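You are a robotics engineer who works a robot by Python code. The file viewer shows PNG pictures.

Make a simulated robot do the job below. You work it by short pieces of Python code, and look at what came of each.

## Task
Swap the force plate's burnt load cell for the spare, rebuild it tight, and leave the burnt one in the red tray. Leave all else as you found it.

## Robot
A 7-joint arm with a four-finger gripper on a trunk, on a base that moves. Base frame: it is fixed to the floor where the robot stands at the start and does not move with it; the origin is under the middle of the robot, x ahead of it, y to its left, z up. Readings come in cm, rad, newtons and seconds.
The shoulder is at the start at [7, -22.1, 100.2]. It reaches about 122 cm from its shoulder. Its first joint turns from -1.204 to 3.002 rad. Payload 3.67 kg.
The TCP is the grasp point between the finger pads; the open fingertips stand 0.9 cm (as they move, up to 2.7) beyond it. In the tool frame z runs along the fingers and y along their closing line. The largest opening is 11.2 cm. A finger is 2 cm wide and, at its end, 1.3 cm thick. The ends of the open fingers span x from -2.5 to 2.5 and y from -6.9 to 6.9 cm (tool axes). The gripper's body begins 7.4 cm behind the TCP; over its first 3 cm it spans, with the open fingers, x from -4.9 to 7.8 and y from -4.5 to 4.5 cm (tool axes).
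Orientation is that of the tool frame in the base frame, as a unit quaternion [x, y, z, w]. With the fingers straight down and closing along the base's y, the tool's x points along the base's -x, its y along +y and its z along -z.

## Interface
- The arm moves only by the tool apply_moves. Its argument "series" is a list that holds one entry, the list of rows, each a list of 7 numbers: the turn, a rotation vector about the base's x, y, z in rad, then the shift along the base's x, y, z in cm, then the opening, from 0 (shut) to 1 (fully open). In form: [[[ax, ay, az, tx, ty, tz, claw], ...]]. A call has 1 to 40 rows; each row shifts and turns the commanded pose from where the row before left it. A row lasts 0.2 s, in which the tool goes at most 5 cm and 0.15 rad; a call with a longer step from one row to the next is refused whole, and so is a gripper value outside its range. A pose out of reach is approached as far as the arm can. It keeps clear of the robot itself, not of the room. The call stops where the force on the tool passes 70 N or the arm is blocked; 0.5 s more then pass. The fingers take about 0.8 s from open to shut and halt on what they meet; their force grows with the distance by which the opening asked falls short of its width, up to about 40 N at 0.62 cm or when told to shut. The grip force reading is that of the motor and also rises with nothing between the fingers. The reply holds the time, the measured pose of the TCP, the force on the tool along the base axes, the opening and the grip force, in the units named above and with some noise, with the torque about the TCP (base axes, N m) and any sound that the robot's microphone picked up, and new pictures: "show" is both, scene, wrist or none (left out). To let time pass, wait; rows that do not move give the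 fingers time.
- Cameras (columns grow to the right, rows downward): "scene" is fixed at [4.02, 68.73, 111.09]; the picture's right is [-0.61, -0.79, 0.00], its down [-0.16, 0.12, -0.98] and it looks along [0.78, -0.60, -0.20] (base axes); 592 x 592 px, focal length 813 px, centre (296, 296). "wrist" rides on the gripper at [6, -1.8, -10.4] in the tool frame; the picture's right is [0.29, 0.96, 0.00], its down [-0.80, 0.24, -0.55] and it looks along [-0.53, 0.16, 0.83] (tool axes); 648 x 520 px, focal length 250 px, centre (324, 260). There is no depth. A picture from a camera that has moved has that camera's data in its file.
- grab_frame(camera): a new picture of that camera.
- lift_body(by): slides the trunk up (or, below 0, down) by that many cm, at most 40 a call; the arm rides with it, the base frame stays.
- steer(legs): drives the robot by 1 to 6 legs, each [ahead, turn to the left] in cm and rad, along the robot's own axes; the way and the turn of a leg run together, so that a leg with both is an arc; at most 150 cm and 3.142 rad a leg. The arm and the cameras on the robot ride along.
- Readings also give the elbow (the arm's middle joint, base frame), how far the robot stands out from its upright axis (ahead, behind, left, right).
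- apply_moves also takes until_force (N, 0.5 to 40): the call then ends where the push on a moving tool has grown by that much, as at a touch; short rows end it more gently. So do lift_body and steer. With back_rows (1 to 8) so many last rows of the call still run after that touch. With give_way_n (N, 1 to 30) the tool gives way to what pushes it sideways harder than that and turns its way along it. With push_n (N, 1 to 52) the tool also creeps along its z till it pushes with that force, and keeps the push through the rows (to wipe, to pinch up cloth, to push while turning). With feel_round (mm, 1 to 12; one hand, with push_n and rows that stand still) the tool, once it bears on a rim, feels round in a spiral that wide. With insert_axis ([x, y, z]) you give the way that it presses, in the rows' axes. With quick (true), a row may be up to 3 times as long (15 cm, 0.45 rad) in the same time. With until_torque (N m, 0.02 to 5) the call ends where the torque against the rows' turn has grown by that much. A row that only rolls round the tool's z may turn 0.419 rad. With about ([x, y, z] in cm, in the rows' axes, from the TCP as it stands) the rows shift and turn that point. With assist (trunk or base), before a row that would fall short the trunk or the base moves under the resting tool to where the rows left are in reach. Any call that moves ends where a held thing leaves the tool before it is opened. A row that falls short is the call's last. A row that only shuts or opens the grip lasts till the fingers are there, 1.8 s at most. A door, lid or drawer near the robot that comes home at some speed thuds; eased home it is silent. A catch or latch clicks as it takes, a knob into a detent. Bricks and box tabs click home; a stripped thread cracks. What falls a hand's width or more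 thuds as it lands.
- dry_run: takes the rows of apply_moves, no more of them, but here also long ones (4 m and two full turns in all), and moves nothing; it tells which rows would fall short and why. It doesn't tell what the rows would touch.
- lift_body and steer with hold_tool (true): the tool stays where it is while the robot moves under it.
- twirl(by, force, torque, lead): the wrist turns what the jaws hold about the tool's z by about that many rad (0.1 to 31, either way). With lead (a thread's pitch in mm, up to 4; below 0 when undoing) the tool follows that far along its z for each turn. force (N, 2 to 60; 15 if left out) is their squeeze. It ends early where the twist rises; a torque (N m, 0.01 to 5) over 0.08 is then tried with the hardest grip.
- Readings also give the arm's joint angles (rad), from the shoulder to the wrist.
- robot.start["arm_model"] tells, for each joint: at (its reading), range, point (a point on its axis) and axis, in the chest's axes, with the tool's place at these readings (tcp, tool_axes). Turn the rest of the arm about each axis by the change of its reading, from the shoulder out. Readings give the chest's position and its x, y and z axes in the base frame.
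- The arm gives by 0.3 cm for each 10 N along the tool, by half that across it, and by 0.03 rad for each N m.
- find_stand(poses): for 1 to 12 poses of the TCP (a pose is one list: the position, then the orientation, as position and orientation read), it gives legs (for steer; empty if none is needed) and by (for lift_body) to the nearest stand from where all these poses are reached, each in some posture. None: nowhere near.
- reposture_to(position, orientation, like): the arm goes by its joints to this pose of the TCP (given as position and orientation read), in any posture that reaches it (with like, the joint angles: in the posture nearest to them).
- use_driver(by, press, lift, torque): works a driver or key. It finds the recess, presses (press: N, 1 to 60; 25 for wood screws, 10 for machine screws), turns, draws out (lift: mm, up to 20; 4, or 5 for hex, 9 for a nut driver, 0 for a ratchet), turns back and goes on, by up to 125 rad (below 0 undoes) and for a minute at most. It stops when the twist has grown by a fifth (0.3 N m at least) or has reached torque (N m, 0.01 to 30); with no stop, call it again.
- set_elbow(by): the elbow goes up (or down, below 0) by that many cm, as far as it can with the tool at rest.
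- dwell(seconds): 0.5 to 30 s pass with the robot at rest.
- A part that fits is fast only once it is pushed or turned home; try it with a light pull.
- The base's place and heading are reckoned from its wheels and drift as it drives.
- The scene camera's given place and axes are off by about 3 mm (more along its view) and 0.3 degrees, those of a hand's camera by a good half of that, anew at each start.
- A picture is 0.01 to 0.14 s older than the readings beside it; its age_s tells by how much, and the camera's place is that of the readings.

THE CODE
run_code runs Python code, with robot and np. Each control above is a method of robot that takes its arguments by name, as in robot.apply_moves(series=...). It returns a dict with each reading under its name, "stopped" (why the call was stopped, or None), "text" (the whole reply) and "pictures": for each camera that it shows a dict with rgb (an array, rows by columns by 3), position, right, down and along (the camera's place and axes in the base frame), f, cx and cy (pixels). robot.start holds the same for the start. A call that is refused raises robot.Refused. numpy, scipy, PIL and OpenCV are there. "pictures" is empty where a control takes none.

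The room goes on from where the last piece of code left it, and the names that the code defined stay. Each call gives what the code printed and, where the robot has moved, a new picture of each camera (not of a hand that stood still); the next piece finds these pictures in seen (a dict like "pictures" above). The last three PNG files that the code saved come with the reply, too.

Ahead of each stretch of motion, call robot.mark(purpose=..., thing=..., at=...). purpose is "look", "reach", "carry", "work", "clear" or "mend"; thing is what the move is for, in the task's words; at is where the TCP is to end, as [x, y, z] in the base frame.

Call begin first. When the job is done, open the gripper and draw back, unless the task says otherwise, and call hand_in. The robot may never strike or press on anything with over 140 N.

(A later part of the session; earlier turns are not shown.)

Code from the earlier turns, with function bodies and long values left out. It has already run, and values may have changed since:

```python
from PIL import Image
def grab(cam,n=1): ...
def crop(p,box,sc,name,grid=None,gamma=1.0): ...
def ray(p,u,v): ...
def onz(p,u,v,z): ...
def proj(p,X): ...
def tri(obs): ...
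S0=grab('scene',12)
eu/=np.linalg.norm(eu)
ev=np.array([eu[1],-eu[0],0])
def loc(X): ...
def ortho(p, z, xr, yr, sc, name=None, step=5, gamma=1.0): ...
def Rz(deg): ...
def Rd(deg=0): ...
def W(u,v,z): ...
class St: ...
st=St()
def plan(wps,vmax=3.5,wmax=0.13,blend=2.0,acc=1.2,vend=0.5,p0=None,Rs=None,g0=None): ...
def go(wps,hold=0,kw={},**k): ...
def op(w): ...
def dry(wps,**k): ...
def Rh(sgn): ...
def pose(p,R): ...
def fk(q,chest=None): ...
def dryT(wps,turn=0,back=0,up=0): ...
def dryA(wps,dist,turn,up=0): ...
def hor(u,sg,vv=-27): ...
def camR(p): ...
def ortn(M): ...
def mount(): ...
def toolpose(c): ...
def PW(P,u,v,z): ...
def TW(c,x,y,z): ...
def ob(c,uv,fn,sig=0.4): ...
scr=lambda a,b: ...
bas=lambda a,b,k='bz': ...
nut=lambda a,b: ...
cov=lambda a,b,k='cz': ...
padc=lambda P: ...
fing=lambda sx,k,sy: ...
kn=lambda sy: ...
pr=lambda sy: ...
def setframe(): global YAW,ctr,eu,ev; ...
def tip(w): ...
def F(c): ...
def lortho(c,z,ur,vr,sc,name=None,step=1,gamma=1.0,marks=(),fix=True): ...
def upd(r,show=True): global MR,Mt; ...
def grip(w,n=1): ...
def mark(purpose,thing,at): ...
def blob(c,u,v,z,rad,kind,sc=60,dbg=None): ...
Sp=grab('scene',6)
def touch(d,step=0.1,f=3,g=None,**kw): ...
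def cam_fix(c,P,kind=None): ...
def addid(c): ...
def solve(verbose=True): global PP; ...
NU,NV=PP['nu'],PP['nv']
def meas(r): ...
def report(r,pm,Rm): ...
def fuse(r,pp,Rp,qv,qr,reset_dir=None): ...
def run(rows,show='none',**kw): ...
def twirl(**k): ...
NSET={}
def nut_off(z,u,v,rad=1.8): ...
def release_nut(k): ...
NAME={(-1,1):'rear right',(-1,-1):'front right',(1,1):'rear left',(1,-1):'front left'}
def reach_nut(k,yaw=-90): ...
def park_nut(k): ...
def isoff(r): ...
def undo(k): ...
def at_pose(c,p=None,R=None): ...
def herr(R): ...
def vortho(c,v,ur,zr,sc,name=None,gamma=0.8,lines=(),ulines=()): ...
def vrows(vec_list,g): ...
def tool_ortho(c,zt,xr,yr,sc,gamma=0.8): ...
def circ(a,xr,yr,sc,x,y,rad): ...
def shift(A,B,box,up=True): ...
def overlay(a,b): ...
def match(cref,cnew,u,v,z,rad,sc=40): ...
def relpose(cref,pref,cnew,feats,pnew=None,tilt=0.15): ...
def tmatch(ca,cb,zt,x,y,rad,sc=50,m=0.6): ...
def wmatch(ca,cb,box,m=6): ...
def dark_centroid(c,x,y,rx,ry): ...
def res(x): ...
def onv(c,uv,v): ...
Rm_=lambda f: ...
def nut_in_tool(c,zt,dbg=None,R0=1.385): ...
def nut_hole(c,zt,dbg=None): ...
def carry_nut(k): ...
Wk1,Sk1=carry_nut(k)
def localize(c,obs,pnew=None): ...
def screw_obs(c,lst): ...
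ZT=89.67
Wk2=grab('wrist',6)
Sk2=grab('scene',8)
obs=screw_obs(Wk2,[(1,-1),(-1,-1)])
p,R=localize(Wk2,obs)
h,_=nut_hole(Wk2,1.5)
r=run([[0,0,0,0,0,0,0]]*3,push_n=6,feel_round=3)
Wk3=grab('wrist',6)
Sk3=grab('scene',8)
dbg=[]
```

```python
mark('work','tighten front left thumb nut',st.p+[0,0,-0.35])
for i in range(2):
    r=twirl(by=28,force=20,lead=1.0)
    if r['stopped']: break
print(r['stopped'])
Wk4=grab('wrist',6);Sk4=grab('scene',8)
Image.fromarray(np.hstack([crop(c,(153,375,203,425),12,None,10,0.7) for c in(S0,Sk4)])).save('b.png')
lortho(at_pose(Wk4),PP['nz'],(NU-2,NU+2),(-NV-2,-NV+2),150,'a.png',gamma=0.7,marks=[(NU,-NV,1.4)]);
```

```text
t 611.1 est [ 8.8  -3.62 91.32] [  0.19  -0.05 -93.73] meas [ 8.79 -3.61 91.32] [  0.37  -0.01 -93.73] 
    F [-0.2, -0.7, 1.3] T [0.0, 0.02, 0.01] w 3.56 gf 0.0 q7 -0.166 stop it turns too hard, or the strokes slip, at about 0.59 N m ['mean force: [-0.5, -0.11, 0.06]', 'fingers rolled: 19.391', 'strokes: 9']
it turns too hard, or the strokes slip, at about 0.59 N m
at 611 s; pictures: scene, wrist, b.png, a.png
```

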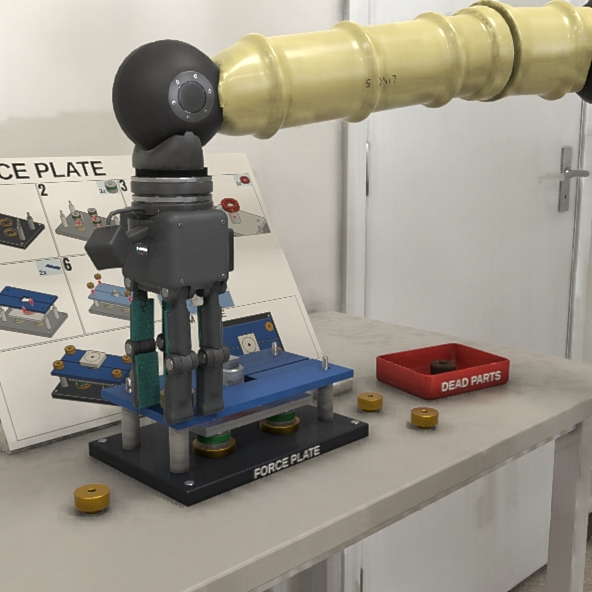

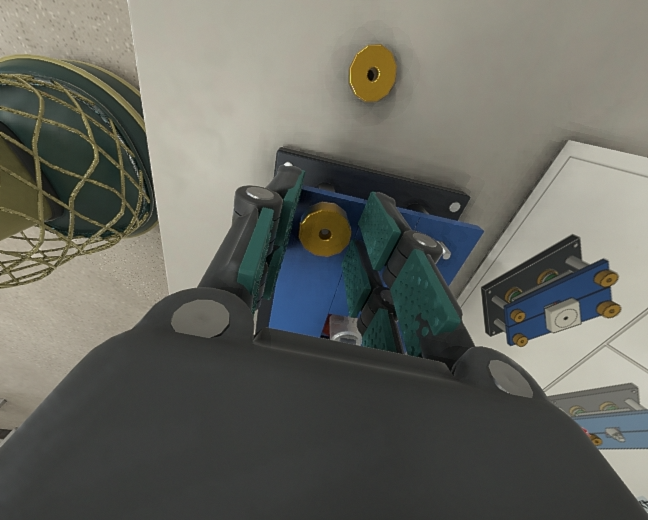

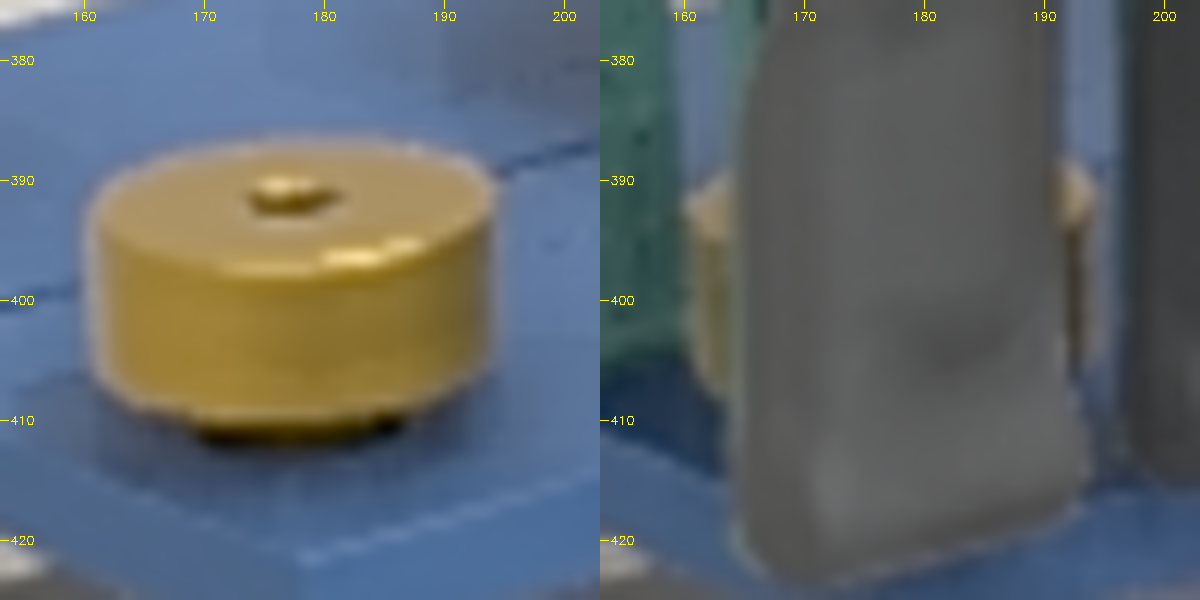

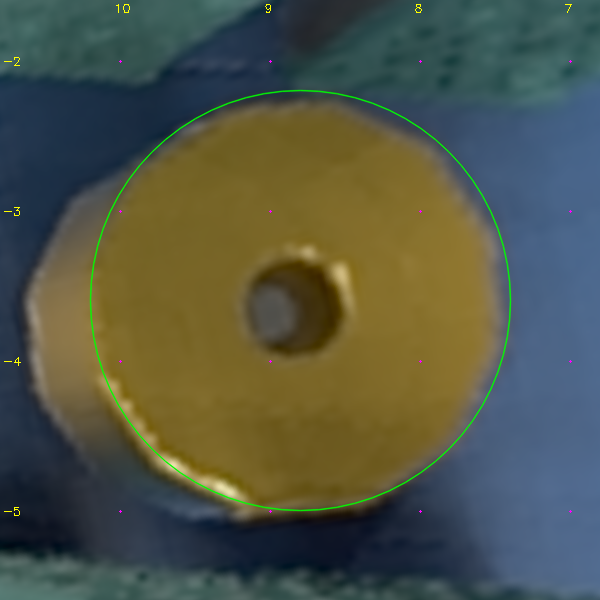

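```python
NZP=85.25
def fetch_nut(k):
    nl=loc(NSET[k][0]); l=loc(st.p)
    mark('reach',NAME[k]+' thumb nut',W(nl[0],nl[1],NZP))
    y0=np.degrees((st.R*Rd().inv()).as_rotvec()[2])
    mid=(l[:2]+nl[:2])/2
    r=go([(W(l[0],l[1],95.2),None,None),(W(*mid,95.6),Rd(y0*0.5),op(4.0)),(W(nl[0],nl[1],95.0),Rd(0),None),(W(nl[0],nl[1],NZP),None,None)],blend=1.8,wmax=0.145,vend=0.35)
    c=grab('wrist',6); dbg=[]; h,d=nut_hole(c,NZP-83.64,dbg); print('  nut in tool',h,round(d,2)); Image.fromarray(dbg[0]).save('c.png')
    return h,d
def close_on(h):
    if abs(h[0])>0.1 or abs(h[1])>0.18: run([[0,0,0,*map(float,st.R.apply([h[0],h[1],0])),op(3.2)]])
    grip(0,1)
def carry_nut(k):
    u,v=k[0]*NU,k[1]*NV; l=loc(st.p)
    mark('carry',NAME[k]+' thumb nut',W(u,v,92.0))
    r=go([(W(l[0],l[1],95.4),None,None),(W(u,v,95.6),Rd(0),None),(W(u,v,93.4),None,None)],blend=1.8,vmax=3.2,vend=0.35)
    return grab('wrist',8),grab('scene',10)
k=(1,1)
h,d=fetch_nut(k)
if 0.5<d<0.8 and np.linalg.norm(h)<0.5:
    close_on(h)
    Wl1,Sl1=carry_nut(k)
    dbg=[];print(nut_hole(Wl1,1.62,dbg))
    lortho(at_pose(Wl1),PP['nz'],(-12,13),(-8,8),56,marks=[(NU,-NV,1.4),(0,0,.3),(NU,NV,.3)],name='a.png')
    Image.fromarray(np.hstack([dbg[0],crop(Sl1,(105,352,155,402),8,None,10,0.8)])).save('b.png')
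```

```text
t 615.3 est [16.46 -2.47 85.32] [-0.05 -0.01 -0.25] meas [16.44 -2.47 85.38] [-0.12 -0.01 -0.54] 
    F [-0.2, -0.4, 0.8] T [0.03, 0.01, 0.0] w 3.94 gf 0.1 q7 -1.785 stop  []
  nut in tool [ 0.09 -0.04] 0.64
t 615.8 est [16.45 -2.46 85.35] [-0.07  0.01 -0.35] meas [16.43 -2.44 85.42] [-0.11  0.05 -0.54] 
    F [0.0, -0.5, -0.5] T [-0.01, 0.0, -0.01] w 2.36 gf 39.4 q7 -1.787 stop  ['mean force: [0.17, 0.01, 0.57]']
t 618.1 est [ 8.84  3.55 93.4 ] [ 0.01 -0.   -0.02] meas [ 8.9   3.45 93.4 ] [ 0.03 -0.01 -0.07] 
    F [-0.1, 1.2, -0.7] T [0.0, -0.01, -0.01] w 2.36 gf 40.0 q7 -1.922 stop  []
(array([ 0.14, -0.04]), np.float64(0.6236783473206299))
at 618 s; pictures: scene, wrist, c.png, a.png, b.png
```

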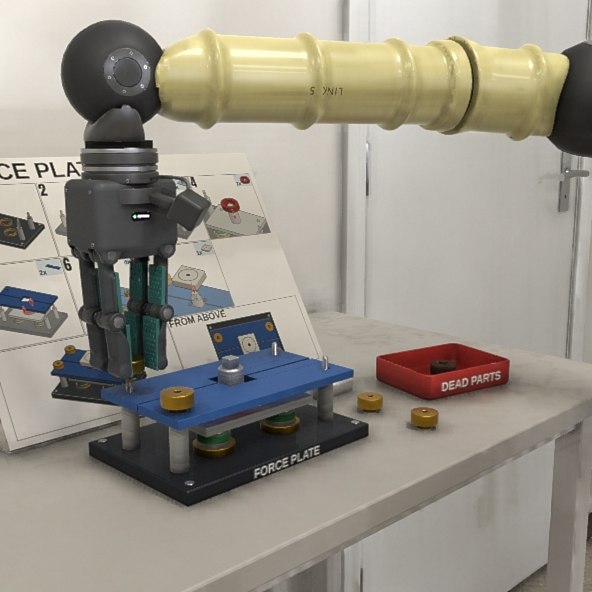

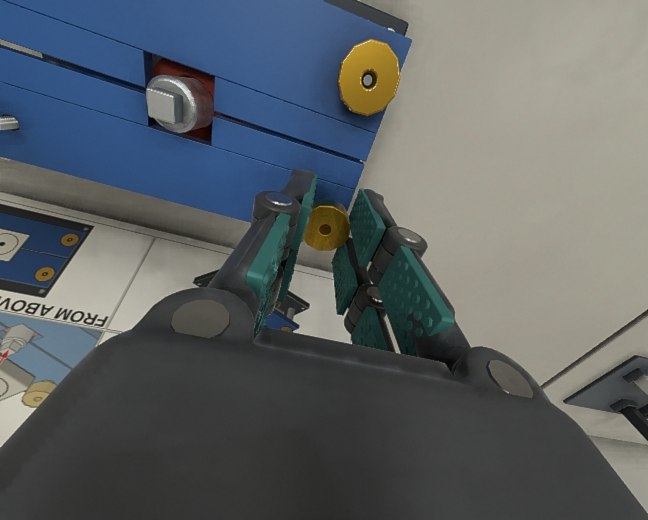

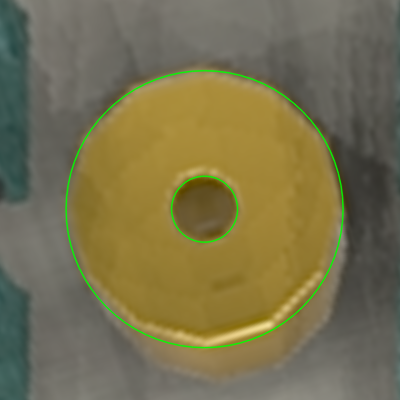

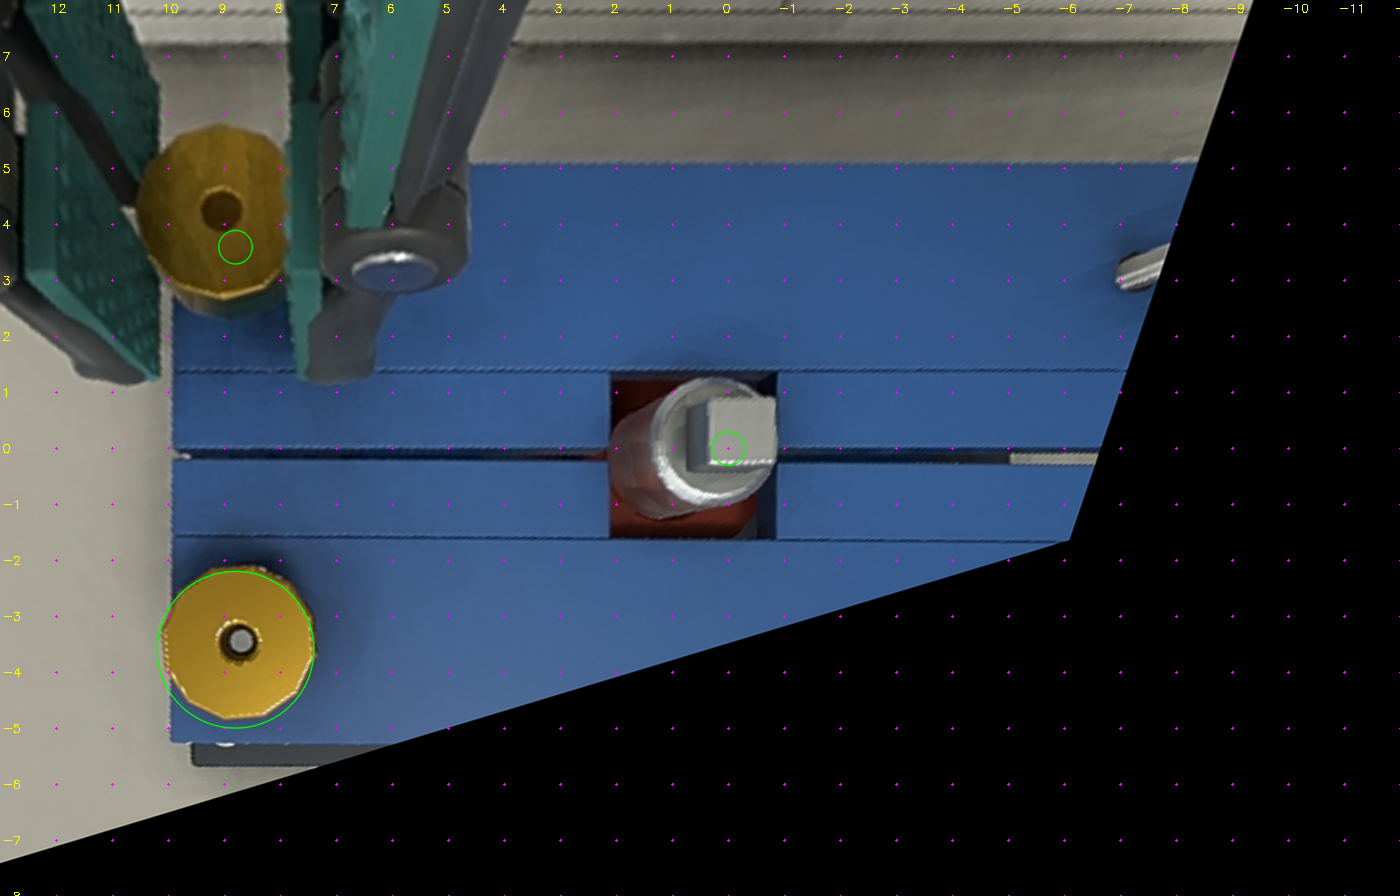

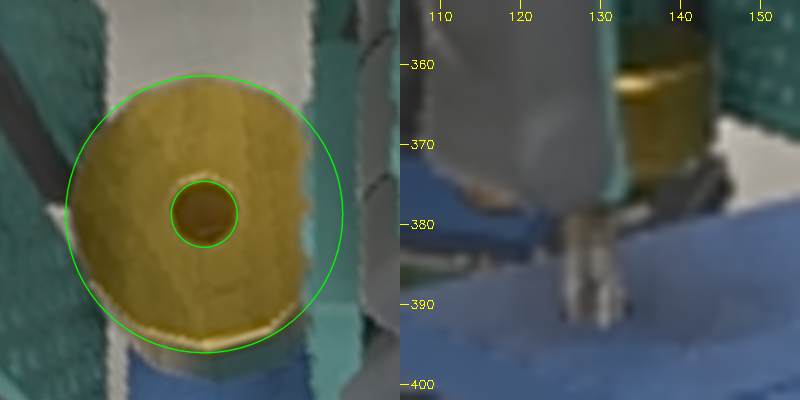

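```python
def nut_depth(c):
    """tool depth at which the held nut's top face has its true size"""
    return None
def nut_obs(c,kk):
    u,v=kk[0]*NU,kk[1]*NV; q,d,uv=blob(at_pose(c),u,v,PP['nz'],1.8,'gold'); print('   nut',kk,q-[u,v],round(d,2)); return [(W(u,v,PP['nz']),uv,0.6)]
obs=nut_obs(Wl1,(1,-1))
q,d,uv=blob(at_pose(Wl1),NU,-NV,ZT,0.3,'bright'); print(q,d)
p,R=localize(Wl1,obs); h,_=nut_hole(Wl1,1.8); n=loc(p+R.apply([h[0],h[1],3.4])); print(h,'nut at',n)
dd=np.array([NU,NV])-n[:2]; print(dd)
def lower_nut(dd,zend=91.5):
    rows=vrows([dd[0]*eu+dd[1]*ev+np.array([0,0,-0.05])],0)
    n=int((st.p[2]-0.05-zend)/0.13)
    return run(rows+vrows([[0,0,-0.13]]*n,0),until_force=6)
if np.linalg.norm(dd)<0.3:
    r=lower_nut(dd)
    Wl2=grab('wrist',6);Sl2=grab('scene',8)
    dbg=[];print(nut_hole(Wl2,1.8,dbg))
    Image.fromarray(np.hstack([dbg[0],crop(Sl2,(105,352,155,402),8,None,10,0.8)])).save('b.png')
```

```text
nut (1, -1) [-0.06  0.11] 2.67
[ 8.74 -3.48] 0.39582723445044565
   true-est [ 0.04 -0.1   0.01] turn [ 0.04  0.01 -0.08] sd [0.04 0.02 0.08] res 0.3
[ 0.05 -0.01] nut at [ 8.87  3.39 90.01]
[-0.07  0.2 ]
t 620.8 est [ 8.82  3.6  92.32] [ 0.01 -0.   -0.03] meas [ 8.82  3.6  92.32] [ 0.01  0.01 -0.09] 
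    F [-2.2, -0.3, 0.4] T [-0.02, 0.03, 0.0] w 2.36 gf 39.9 q7 -1.923 stop stopped in row 11: the force on the tool changed by as much as was asked; the commanded po []
(array([ 0.06, -0.02]), np.float64(0.6318923335734871))
at 621 s; pictures: scene, wrist, b.png
```

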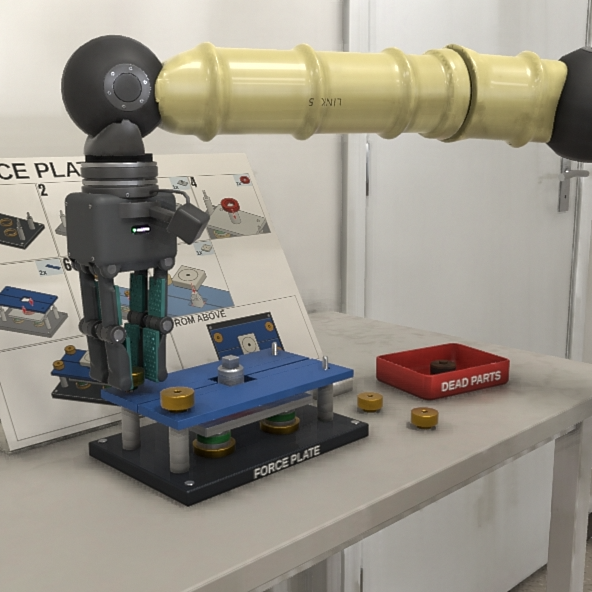

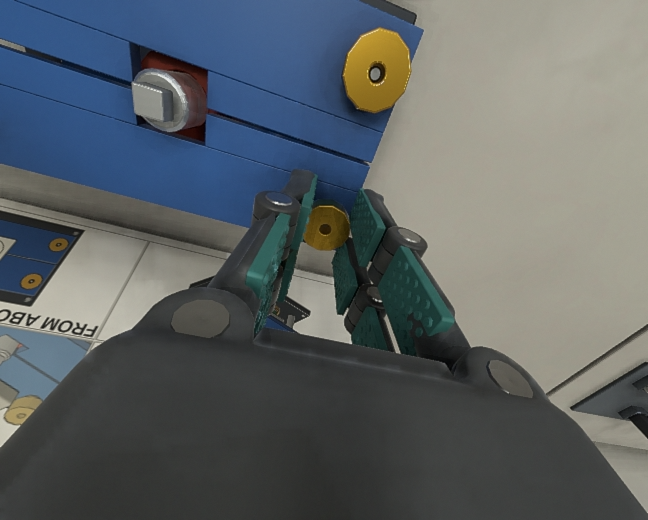

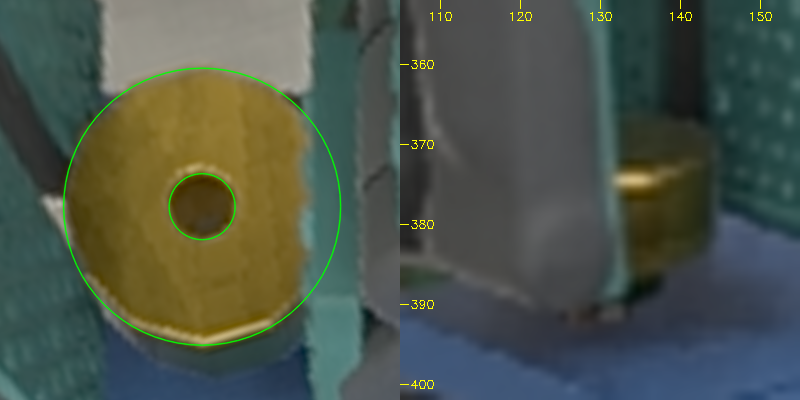

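```python
def tighten(k):
    mark('work','tighten '+NAME[k]+' thumb nut',st.p+[0,0,-0.5])
    for i in range(2):
        r=twirl(by=28,force=20,lead=1.0)
        if r['stopped']: break
    print(r['stopped']); return r
r=tighten(k)
Wl3=grab('wrist',6);Sl3=grab('scene',8)
Image.fromarray(np.hstack([crop(c,(105,355,155,405),12,None,10,0.7) for c in(S0,Sl3)])).save('b.png')
lortho(at_pose(Wl3),PP['nz'],(NU-2,NU+2),(NV-2,NV+2),150,'a.png',gamma=0.7,marks=[(NU,NV,1.4)]);
```

```text
t 697.3 est [ 8.83  3.61 91.9 ] [ -0.04   0.21 -70.4 ] meas [ 8.83  3.62 91.9 ] [ -0.09   0.47 -70.4 ] 
    F [0.4, 0.3, 0.5] T [0.02, 0.01, -0.02] w 3.56 gf 0.1 q7 -0.71 stop it turns too hard, or the strokes slip, at about 0.49 N m ['mean force: [-0.37, 0.02, 0.1]', 'fingers rolled: 20.019', 'strokes: 10']
it turns too hard, or the strokes slip, at about 0.49 N m
at 697 s; pictures: scene, wrist, b.png, a.png
```

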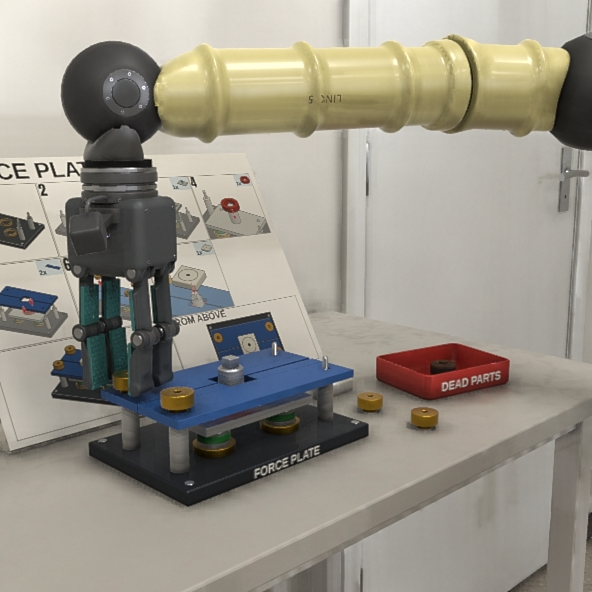

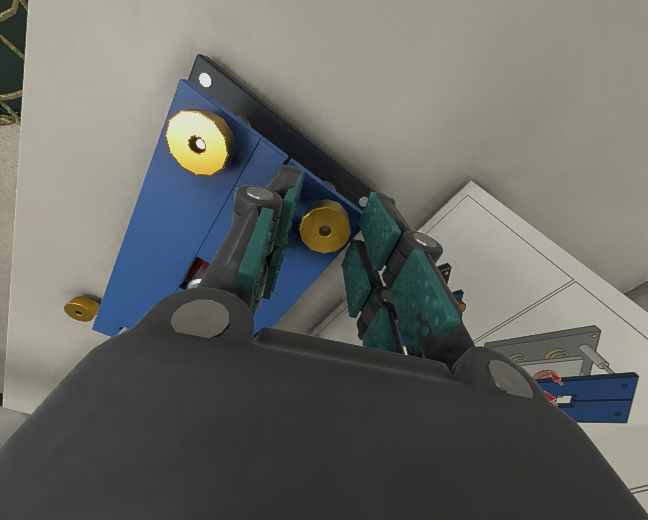

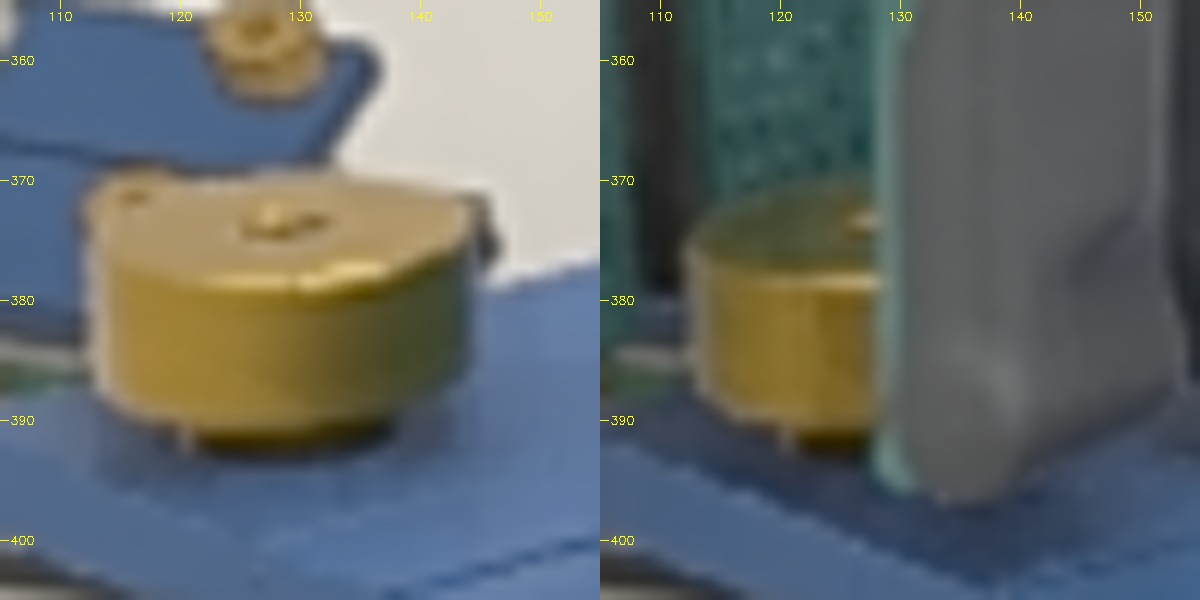

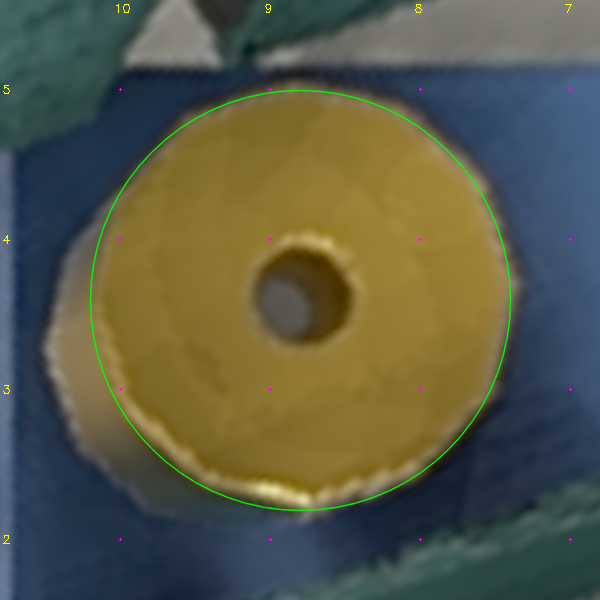

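```python
k=(-1,-1)
h,d=fetch_nut(k)
if 0.5<d<0.8 and np.linalg.norm(h)<0.5:
    close_on(h); zg=(st.p[2]+st.pm[2])/2; ZN=zg-83.64
    Wm1,Sm1=carry_nut(k)
    dbg=[];h,d=nut_hole(Wm1,ZN,dbg);print(ZN,h,d)
    lortho(at_pose(Wm1),ZT,(-13,12),(-8,8),56,marks=[(NU,-NV,.3),(-NU,NV,.3),(NU,NV,.3)],name='a.png')
    Image.fromarray(np.hstack([dbg[0],crop(Sm1,(300,330,350,380),8,None,10,0.8)])).save('b.png')
    obs=screw_obs(Wm1,[(1,-1),(-1,-1)])+nut_obs(Wm1,(1,-1))
    p,R=localize(Wm1,obs); n=loc(p+R.apply([h[0],h[1],ZN+1.64])); dd=np.array([k[0]*NU,k[1]*NV])-n[:2]; print('nut at',n,dd)
```

```text
t 701.0 est [-17.    -9.53  85.23] [-0.08  0.08  0.05] meas [-17.01  -9.51  85.21] [-0.22  0.23  0.15] 
    F [-0.6, 0.4, -0.7] T [0.0, 0.02, 0.03] w 4.09 gf 0.0 q7 -1.73 stop  []
  nut in tool [0.17 0.05] 0.66
t 701.7 est [-16.96  -9.69  85.26] [-0.12  0.12  0.08] meas [-16.99  -9.7   85.31] [-0.23  0.21  0.14] 
    F [-0.1, 0.1, 0.9] T [-0.03, -0.01, -0.02] w 3.16 gf 0.1 q7 -1.726 stop  []
t 702.4 est [-16.97  -9.69  85.27] [-0.14  0.14  0.09] meas [-16.99  -9.7   85.32] [-0.22  0.22  0.14] 
    F [0.5, -0.2, -0.9] T [0.0, -0.04, 0.02] w 2.38 gf 39.9 q7 -1.726 stop  ['mean force: [0.22, -0.12, 0.19]']
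t 704.8 est [-8.78 -3.62 93.38] [-0.04  0.05  0.02] meas [-8.74 -3.69 93.34] [-0.22  0.29  0.12] 
    F [-0.6, 0.4, -0.8] T [0.01, 0.01, 0.0] w 2.36 gf 39.8 q7 -1.805 stop  []
1.657173229089281 [0.34 0.72] 0.735440112180113
   screw (1, -1) [0.24 0.14] 0.78
   screw (-1, -1) [0.08 0.06] 0.72
   nut (1, -1) [0.14 0.04] 2.84
   true-est [-0.06 -0.04 -0.04] turn [ 0.1  -0.15  0.09] sd [0.04 0.03 0.05] res 1.5
nut at [-8.13 -4.01 90.04] [-0.67  0.41]
at 705 s; pictures: scene, wrist, c.png, a.png, b.png
```

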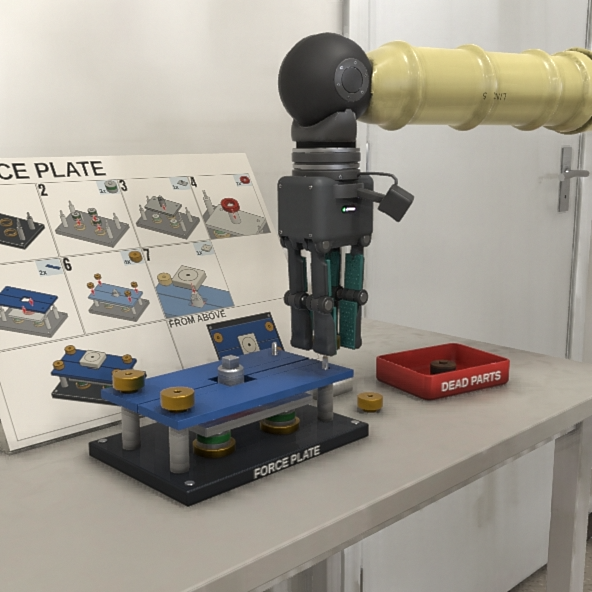

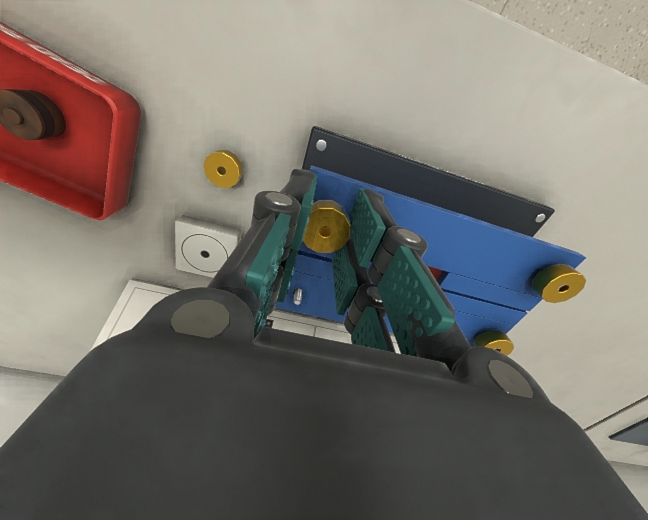

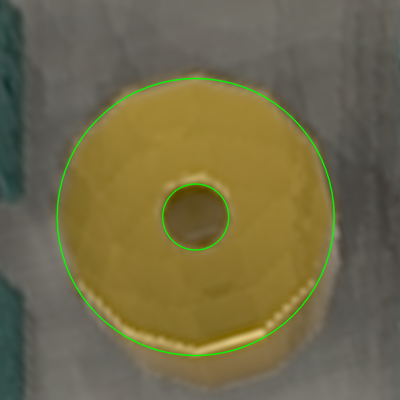

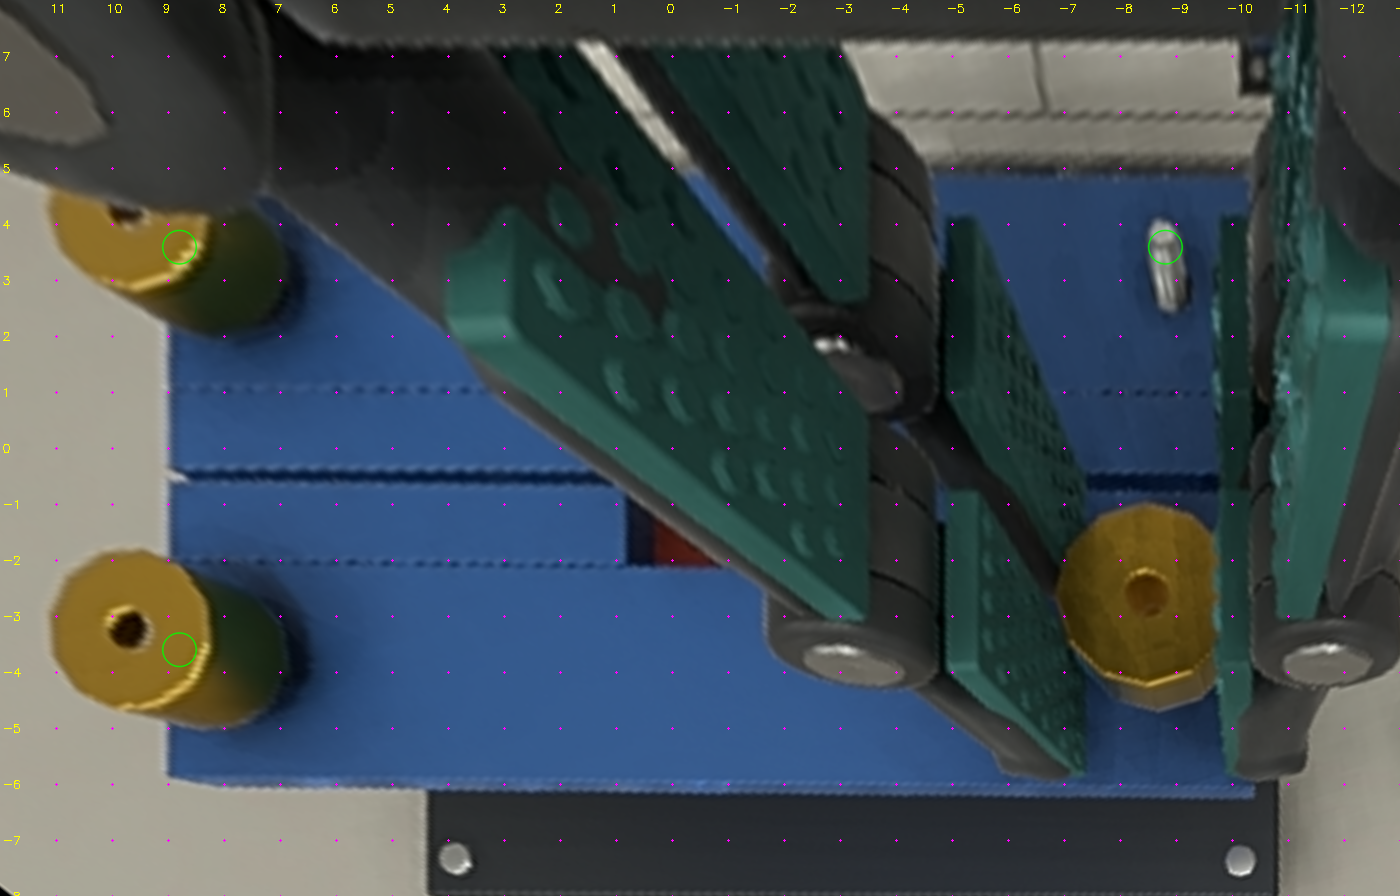

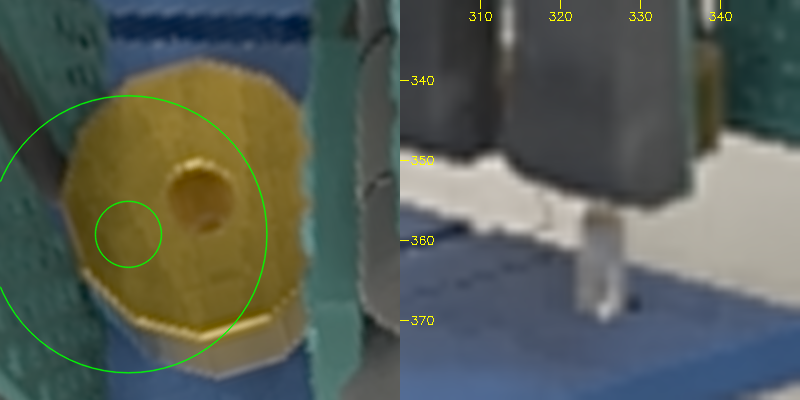

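```python
h=np.array([-0.01,-0.01]); n=loc(p+R.apply([h[0],h[1],ZN+1.64])); dd=np.array([k[0]*NU,k[1]*NV])-n[:2]; print(dd)
r=lower_nut(dd)
bottom=st.p[2]-ZN-1.64; print('nut bottom',bottom)
if r['stopped'] and bottom<89.15:
    r=tighten(k)
Wm3=grab('wrist',6);Sm3=grab('scene',8)
Image.fromarray(np.hstack([crop(c,(300,335,350,385),12,None,10,0.7) for c in(S0,Sm3)])).save('b.png')
```

```text
[0.06 0.06]
t 708.0 est [-8.78 -3.63 92.19] [-0.03  0.06  0.03] meas [-8.78 -3.63 92.19] [0.04 0.16 0.1 ] 
    F [-2.8, -1.6, 0.6] T [-0.07, 0.13, 0.02] w 2.36 gf 39.8 q7 -1.799 stop stopped in row 13: the force on the tool changed by as much as was asked; the commanded po []
nut bottom 88.8926963229652
t 775.0 est [-8.8  -3.61 91.71] [ -0.13  -0.15 -97.33] meas [-8.81 -3.6  91.71] [ -0.34  -0.43 -97.33] 
    F [-0.2, -0.2, -0.5] T [0.02, -0.04, 0.02] w 3.55 gf 0.1 q7 -0.164 stop it turns too hard, or the strokes slip, at about 0.73 N m ['mean force: [-0.35, 0.15, 0.24]', 'fingers rolled: 19.46', 'strokes: 9']
it turns too hard, or the strokes slip, at about 0.73 N m
at 775 s; pictures: scene, wrist, b.png
```

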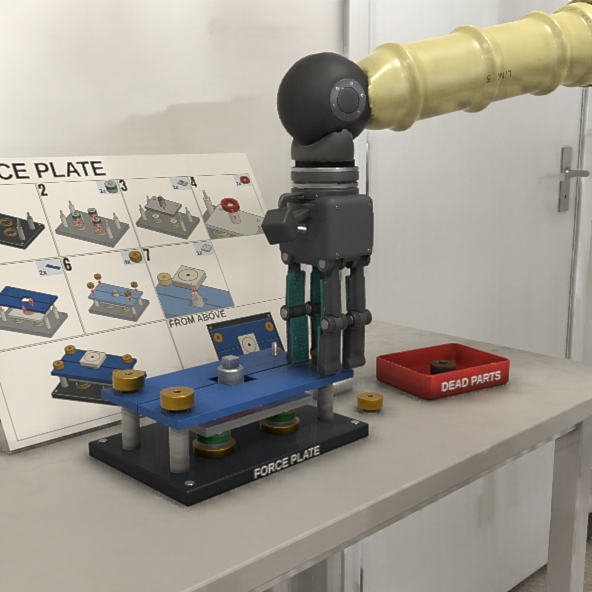

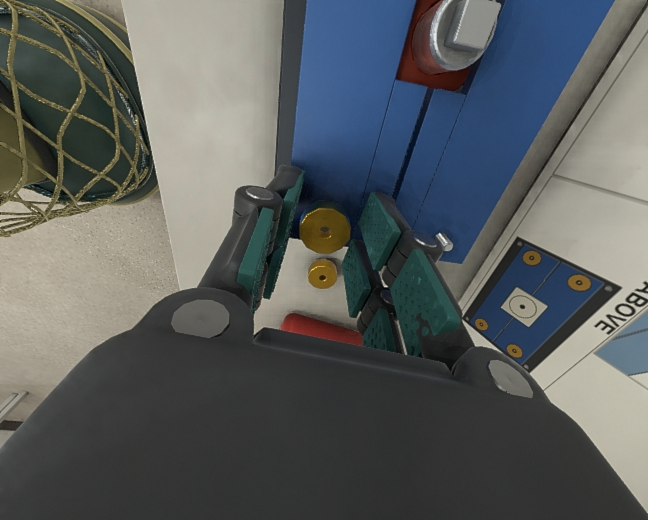

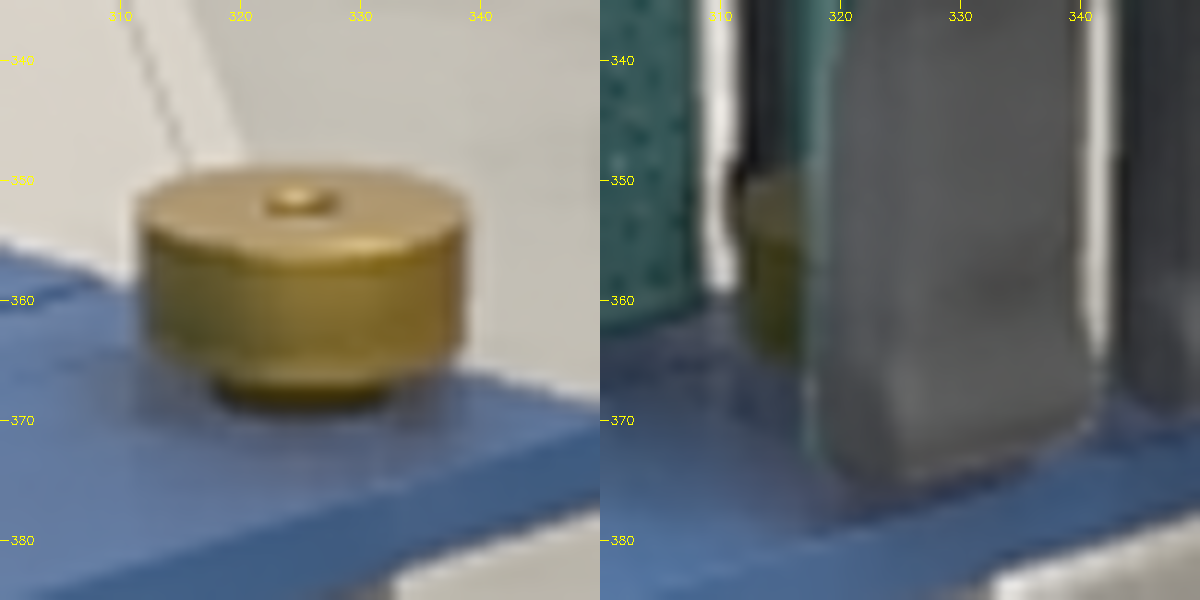

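```python
k=(-1,1)
h,d=fetch_nut(k)
if 0.5<d<0.8 and np.linalg.norm(h)<0.4:
    close_on(h); zg=(st.p[2]+st.pm[2])/2; ZN=zg-83.64
    Wo1,So1=carry_nut(k)
    dbg=[];h,d=nut_hole(Wo1,ZN,dbg);print(ZN,h,d)
    lortho(at_pose(Wo1),PP['nz'],(-13,12),(-8,8),56,marks=[(NU,-NV,1.4),(-NU,-NV,1.4),(NU,NV,1.4)],name='a.png')
    Image.fromarray(np.hstack([dbg[0],crop(So1,(250,318,300,368),8,None,10,0.8)])).save('b.png')
    obs=nut_obs(Wo1,(-1,-1))+nut_obs(Wo1,(1,-1))
    p,R=localize(Wo1,obs); n=loc(p+R.apply([h[0],h[1],ZN+1.64])); dd=np.array([k[0]*NU,k[1]*NV])-n[:2]; print('nut at',n,dd)
```

```text
t 779.1 est [-16.96  -2.53  85.2 ] [ 0.06 -0.16 -0.  ] meas [-16.91  -2.54  85.16] [ 0.14 -0.41 -0.  ] 
    F [-1.0, 0.6, -0.2] T [0.0, -0.01, -0.01] w 3.96 gf 0.0 q7 -1.869 stop  []
  nut in tool [ 0.04 -0.06] 0.64
t 779.9 est [-16.95  -2.52  85.17] [ 0.08 -0.23 -0.  ] meas [-16.93  -2.51  85.11] [ 0.16 -0.4  -0.  ] 
    F [-0.4, -0.3, 0.3] T [-0.02, 0.01, 0.02] w 2.39 gf 39.5 q7 -1.871 stop  ['mean force: [0.03, -0.1, 0.11]']
t 782.4 est [-8.83  3.59 93.38] [-0.01 -0.01  0.02] meas [-8.89  3.59 93.33] [-0.04 -0.04  0.1 ] 
    F [0.7, 0.3, -0.8] T [0.0, 0.03, -0.02] w 2.39 gf 39.8 q7 -1.963 stop  []
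1.5033009948559624 [ 0.08 -0.04] 0.5858885399635325
   nut (-1, -1) [-0.   -0.13] 2.67
   nut (1, -1) [-0.63  0.75] 0.79
   true-est [0.25 0.11 0.26] turn [0.13 0.6  2.5 ] sd [0.03 0.02 0.06] res 2.5
nut at [-8.6   3.62 90.5 ] [-0.21 -0.02]
at 782 s; pictures: scene, wrist, c.png, a.png, b.png
```

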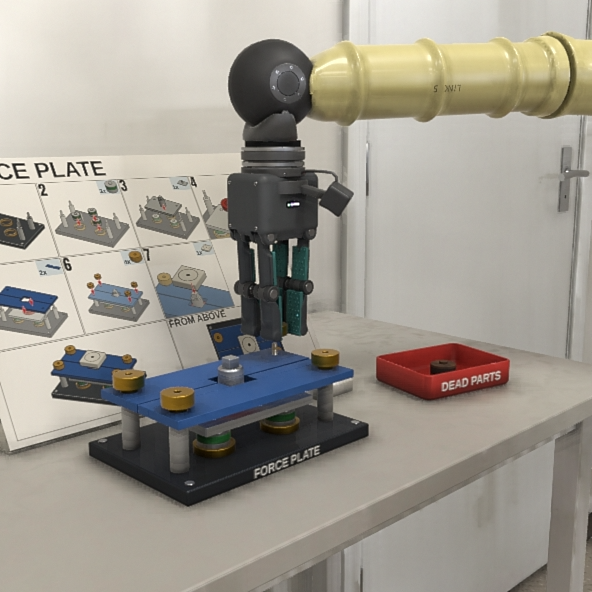

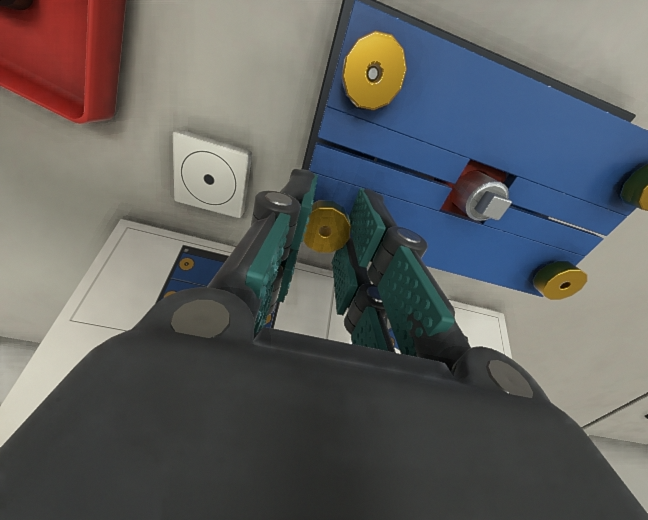

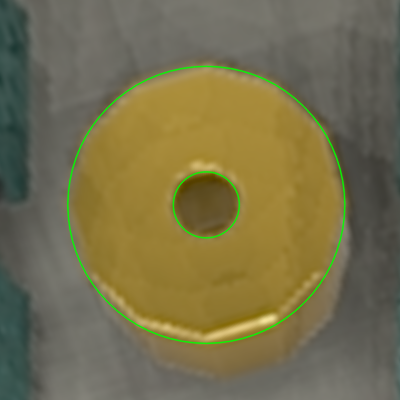

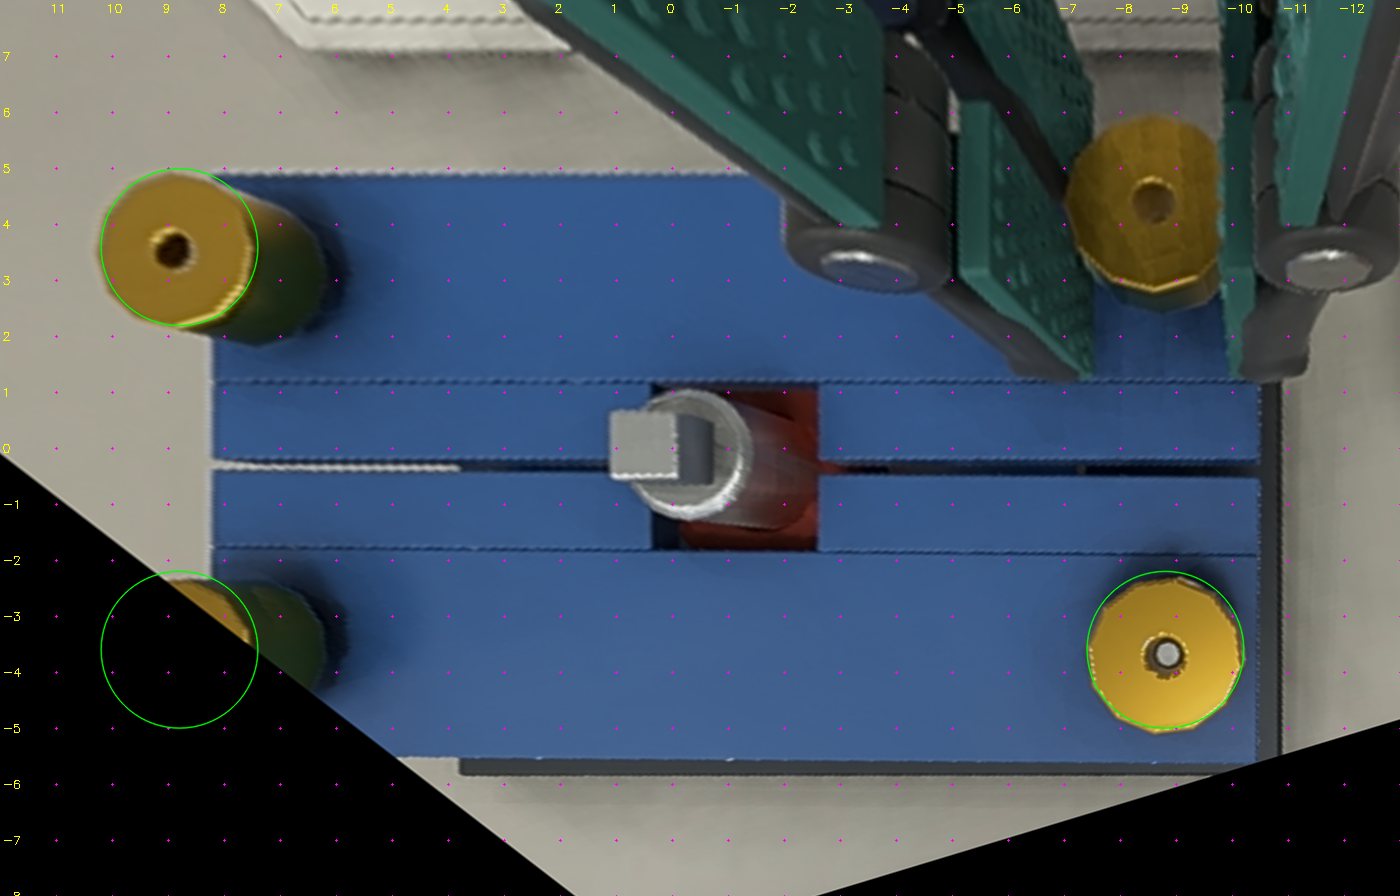

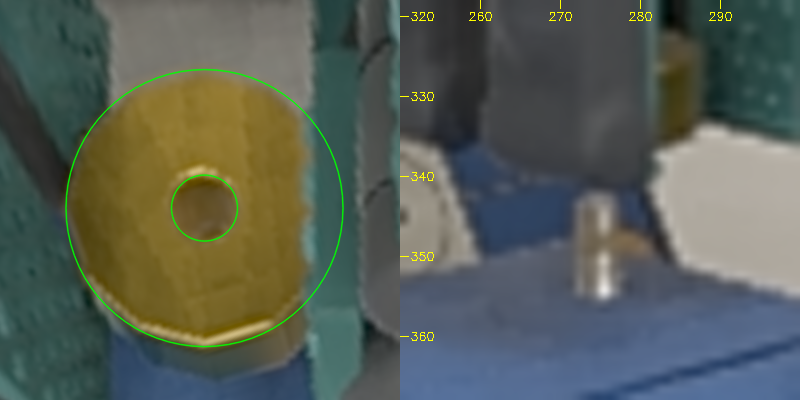

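```python
ZN=1.62; h,d=nut_hole(Wo1,ZN)
obs=nut_obs(Wo1,(-1,-1))+[(W(NU,NV,PP['nz']),proj(F(at_pose(Wo1)),W(8.9,3.55,PP['nz'])),0.6)]
p,R=localize(Wo1,obs); n=loc(p+R.apply([h[0],h[1],ZN+1.64])); dd=np.array([k[0]*NU,k[1]*NV])-n[:2]; print(h,'nut at',n,dd)
if np.linalg.norm(dd)<0.2:
    r=lower_nut(dd)
    bottom=st.p[2]-ZN-1.64; print('nut bottom',bottom)
    if r['stopped'] and bottom<89.15:
        r=tighten(k)
Wo3=grab('wrist',6);So3=grab('scene',8)
Image.fromarray(np.hstack([crop(c,(250,320,300,370),12,None,10,0.7) for c in(Sp,So3)])).save('b.png')
```

```text
nut (-1, -1) [-0.   -0.13] 2.67
   true-est [ 0.02  0.11 -0.05] turn [-0.04 -0.06  0.09] sd [0.03 0.02 0.06] res 0.5
[ 0.02 -0.02] nut at [-8.84  3.69 90.07] [ 0.04 -0.1 ]
t 785.6 est [-8.75  3.53 92.12] [-0.04 -0.01  0.03] meas [-8.75  3.53 92.12] [-0.18 -0.04  0.09] 
    F [-0.5, 0.9, -2.3] T [0.0, 0.01, 0.01] w 2.39 gf 40.0 q7 -1.958 stop stopped in row 14: the force on the tool changed by as much as was asked; the commanded po []
nut bottom 88.85929191521117
t 853.2 est [-8.81  3.57 91.67] [   0.06    0.09 -102.77] meas [-8.85  3.59 91.67] [   0.18    0.17 -102.77] 
    F [0.5, 0.6, -0.9] T [0.01, 0.0, 0.02] w 3.55 gf 0.1 q7 -0.204 stop it turns too hard, or the strokes slip, at about 0.72 N m ['mean force: [-0.07, -0.06, 0.07]', 'fingers rolled: 19.583', 'strokes: 9']
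it turns too hard, or the strokes slip, at about 0.72 N m
at 853 s; pictures: scene, wrist, b.png
```

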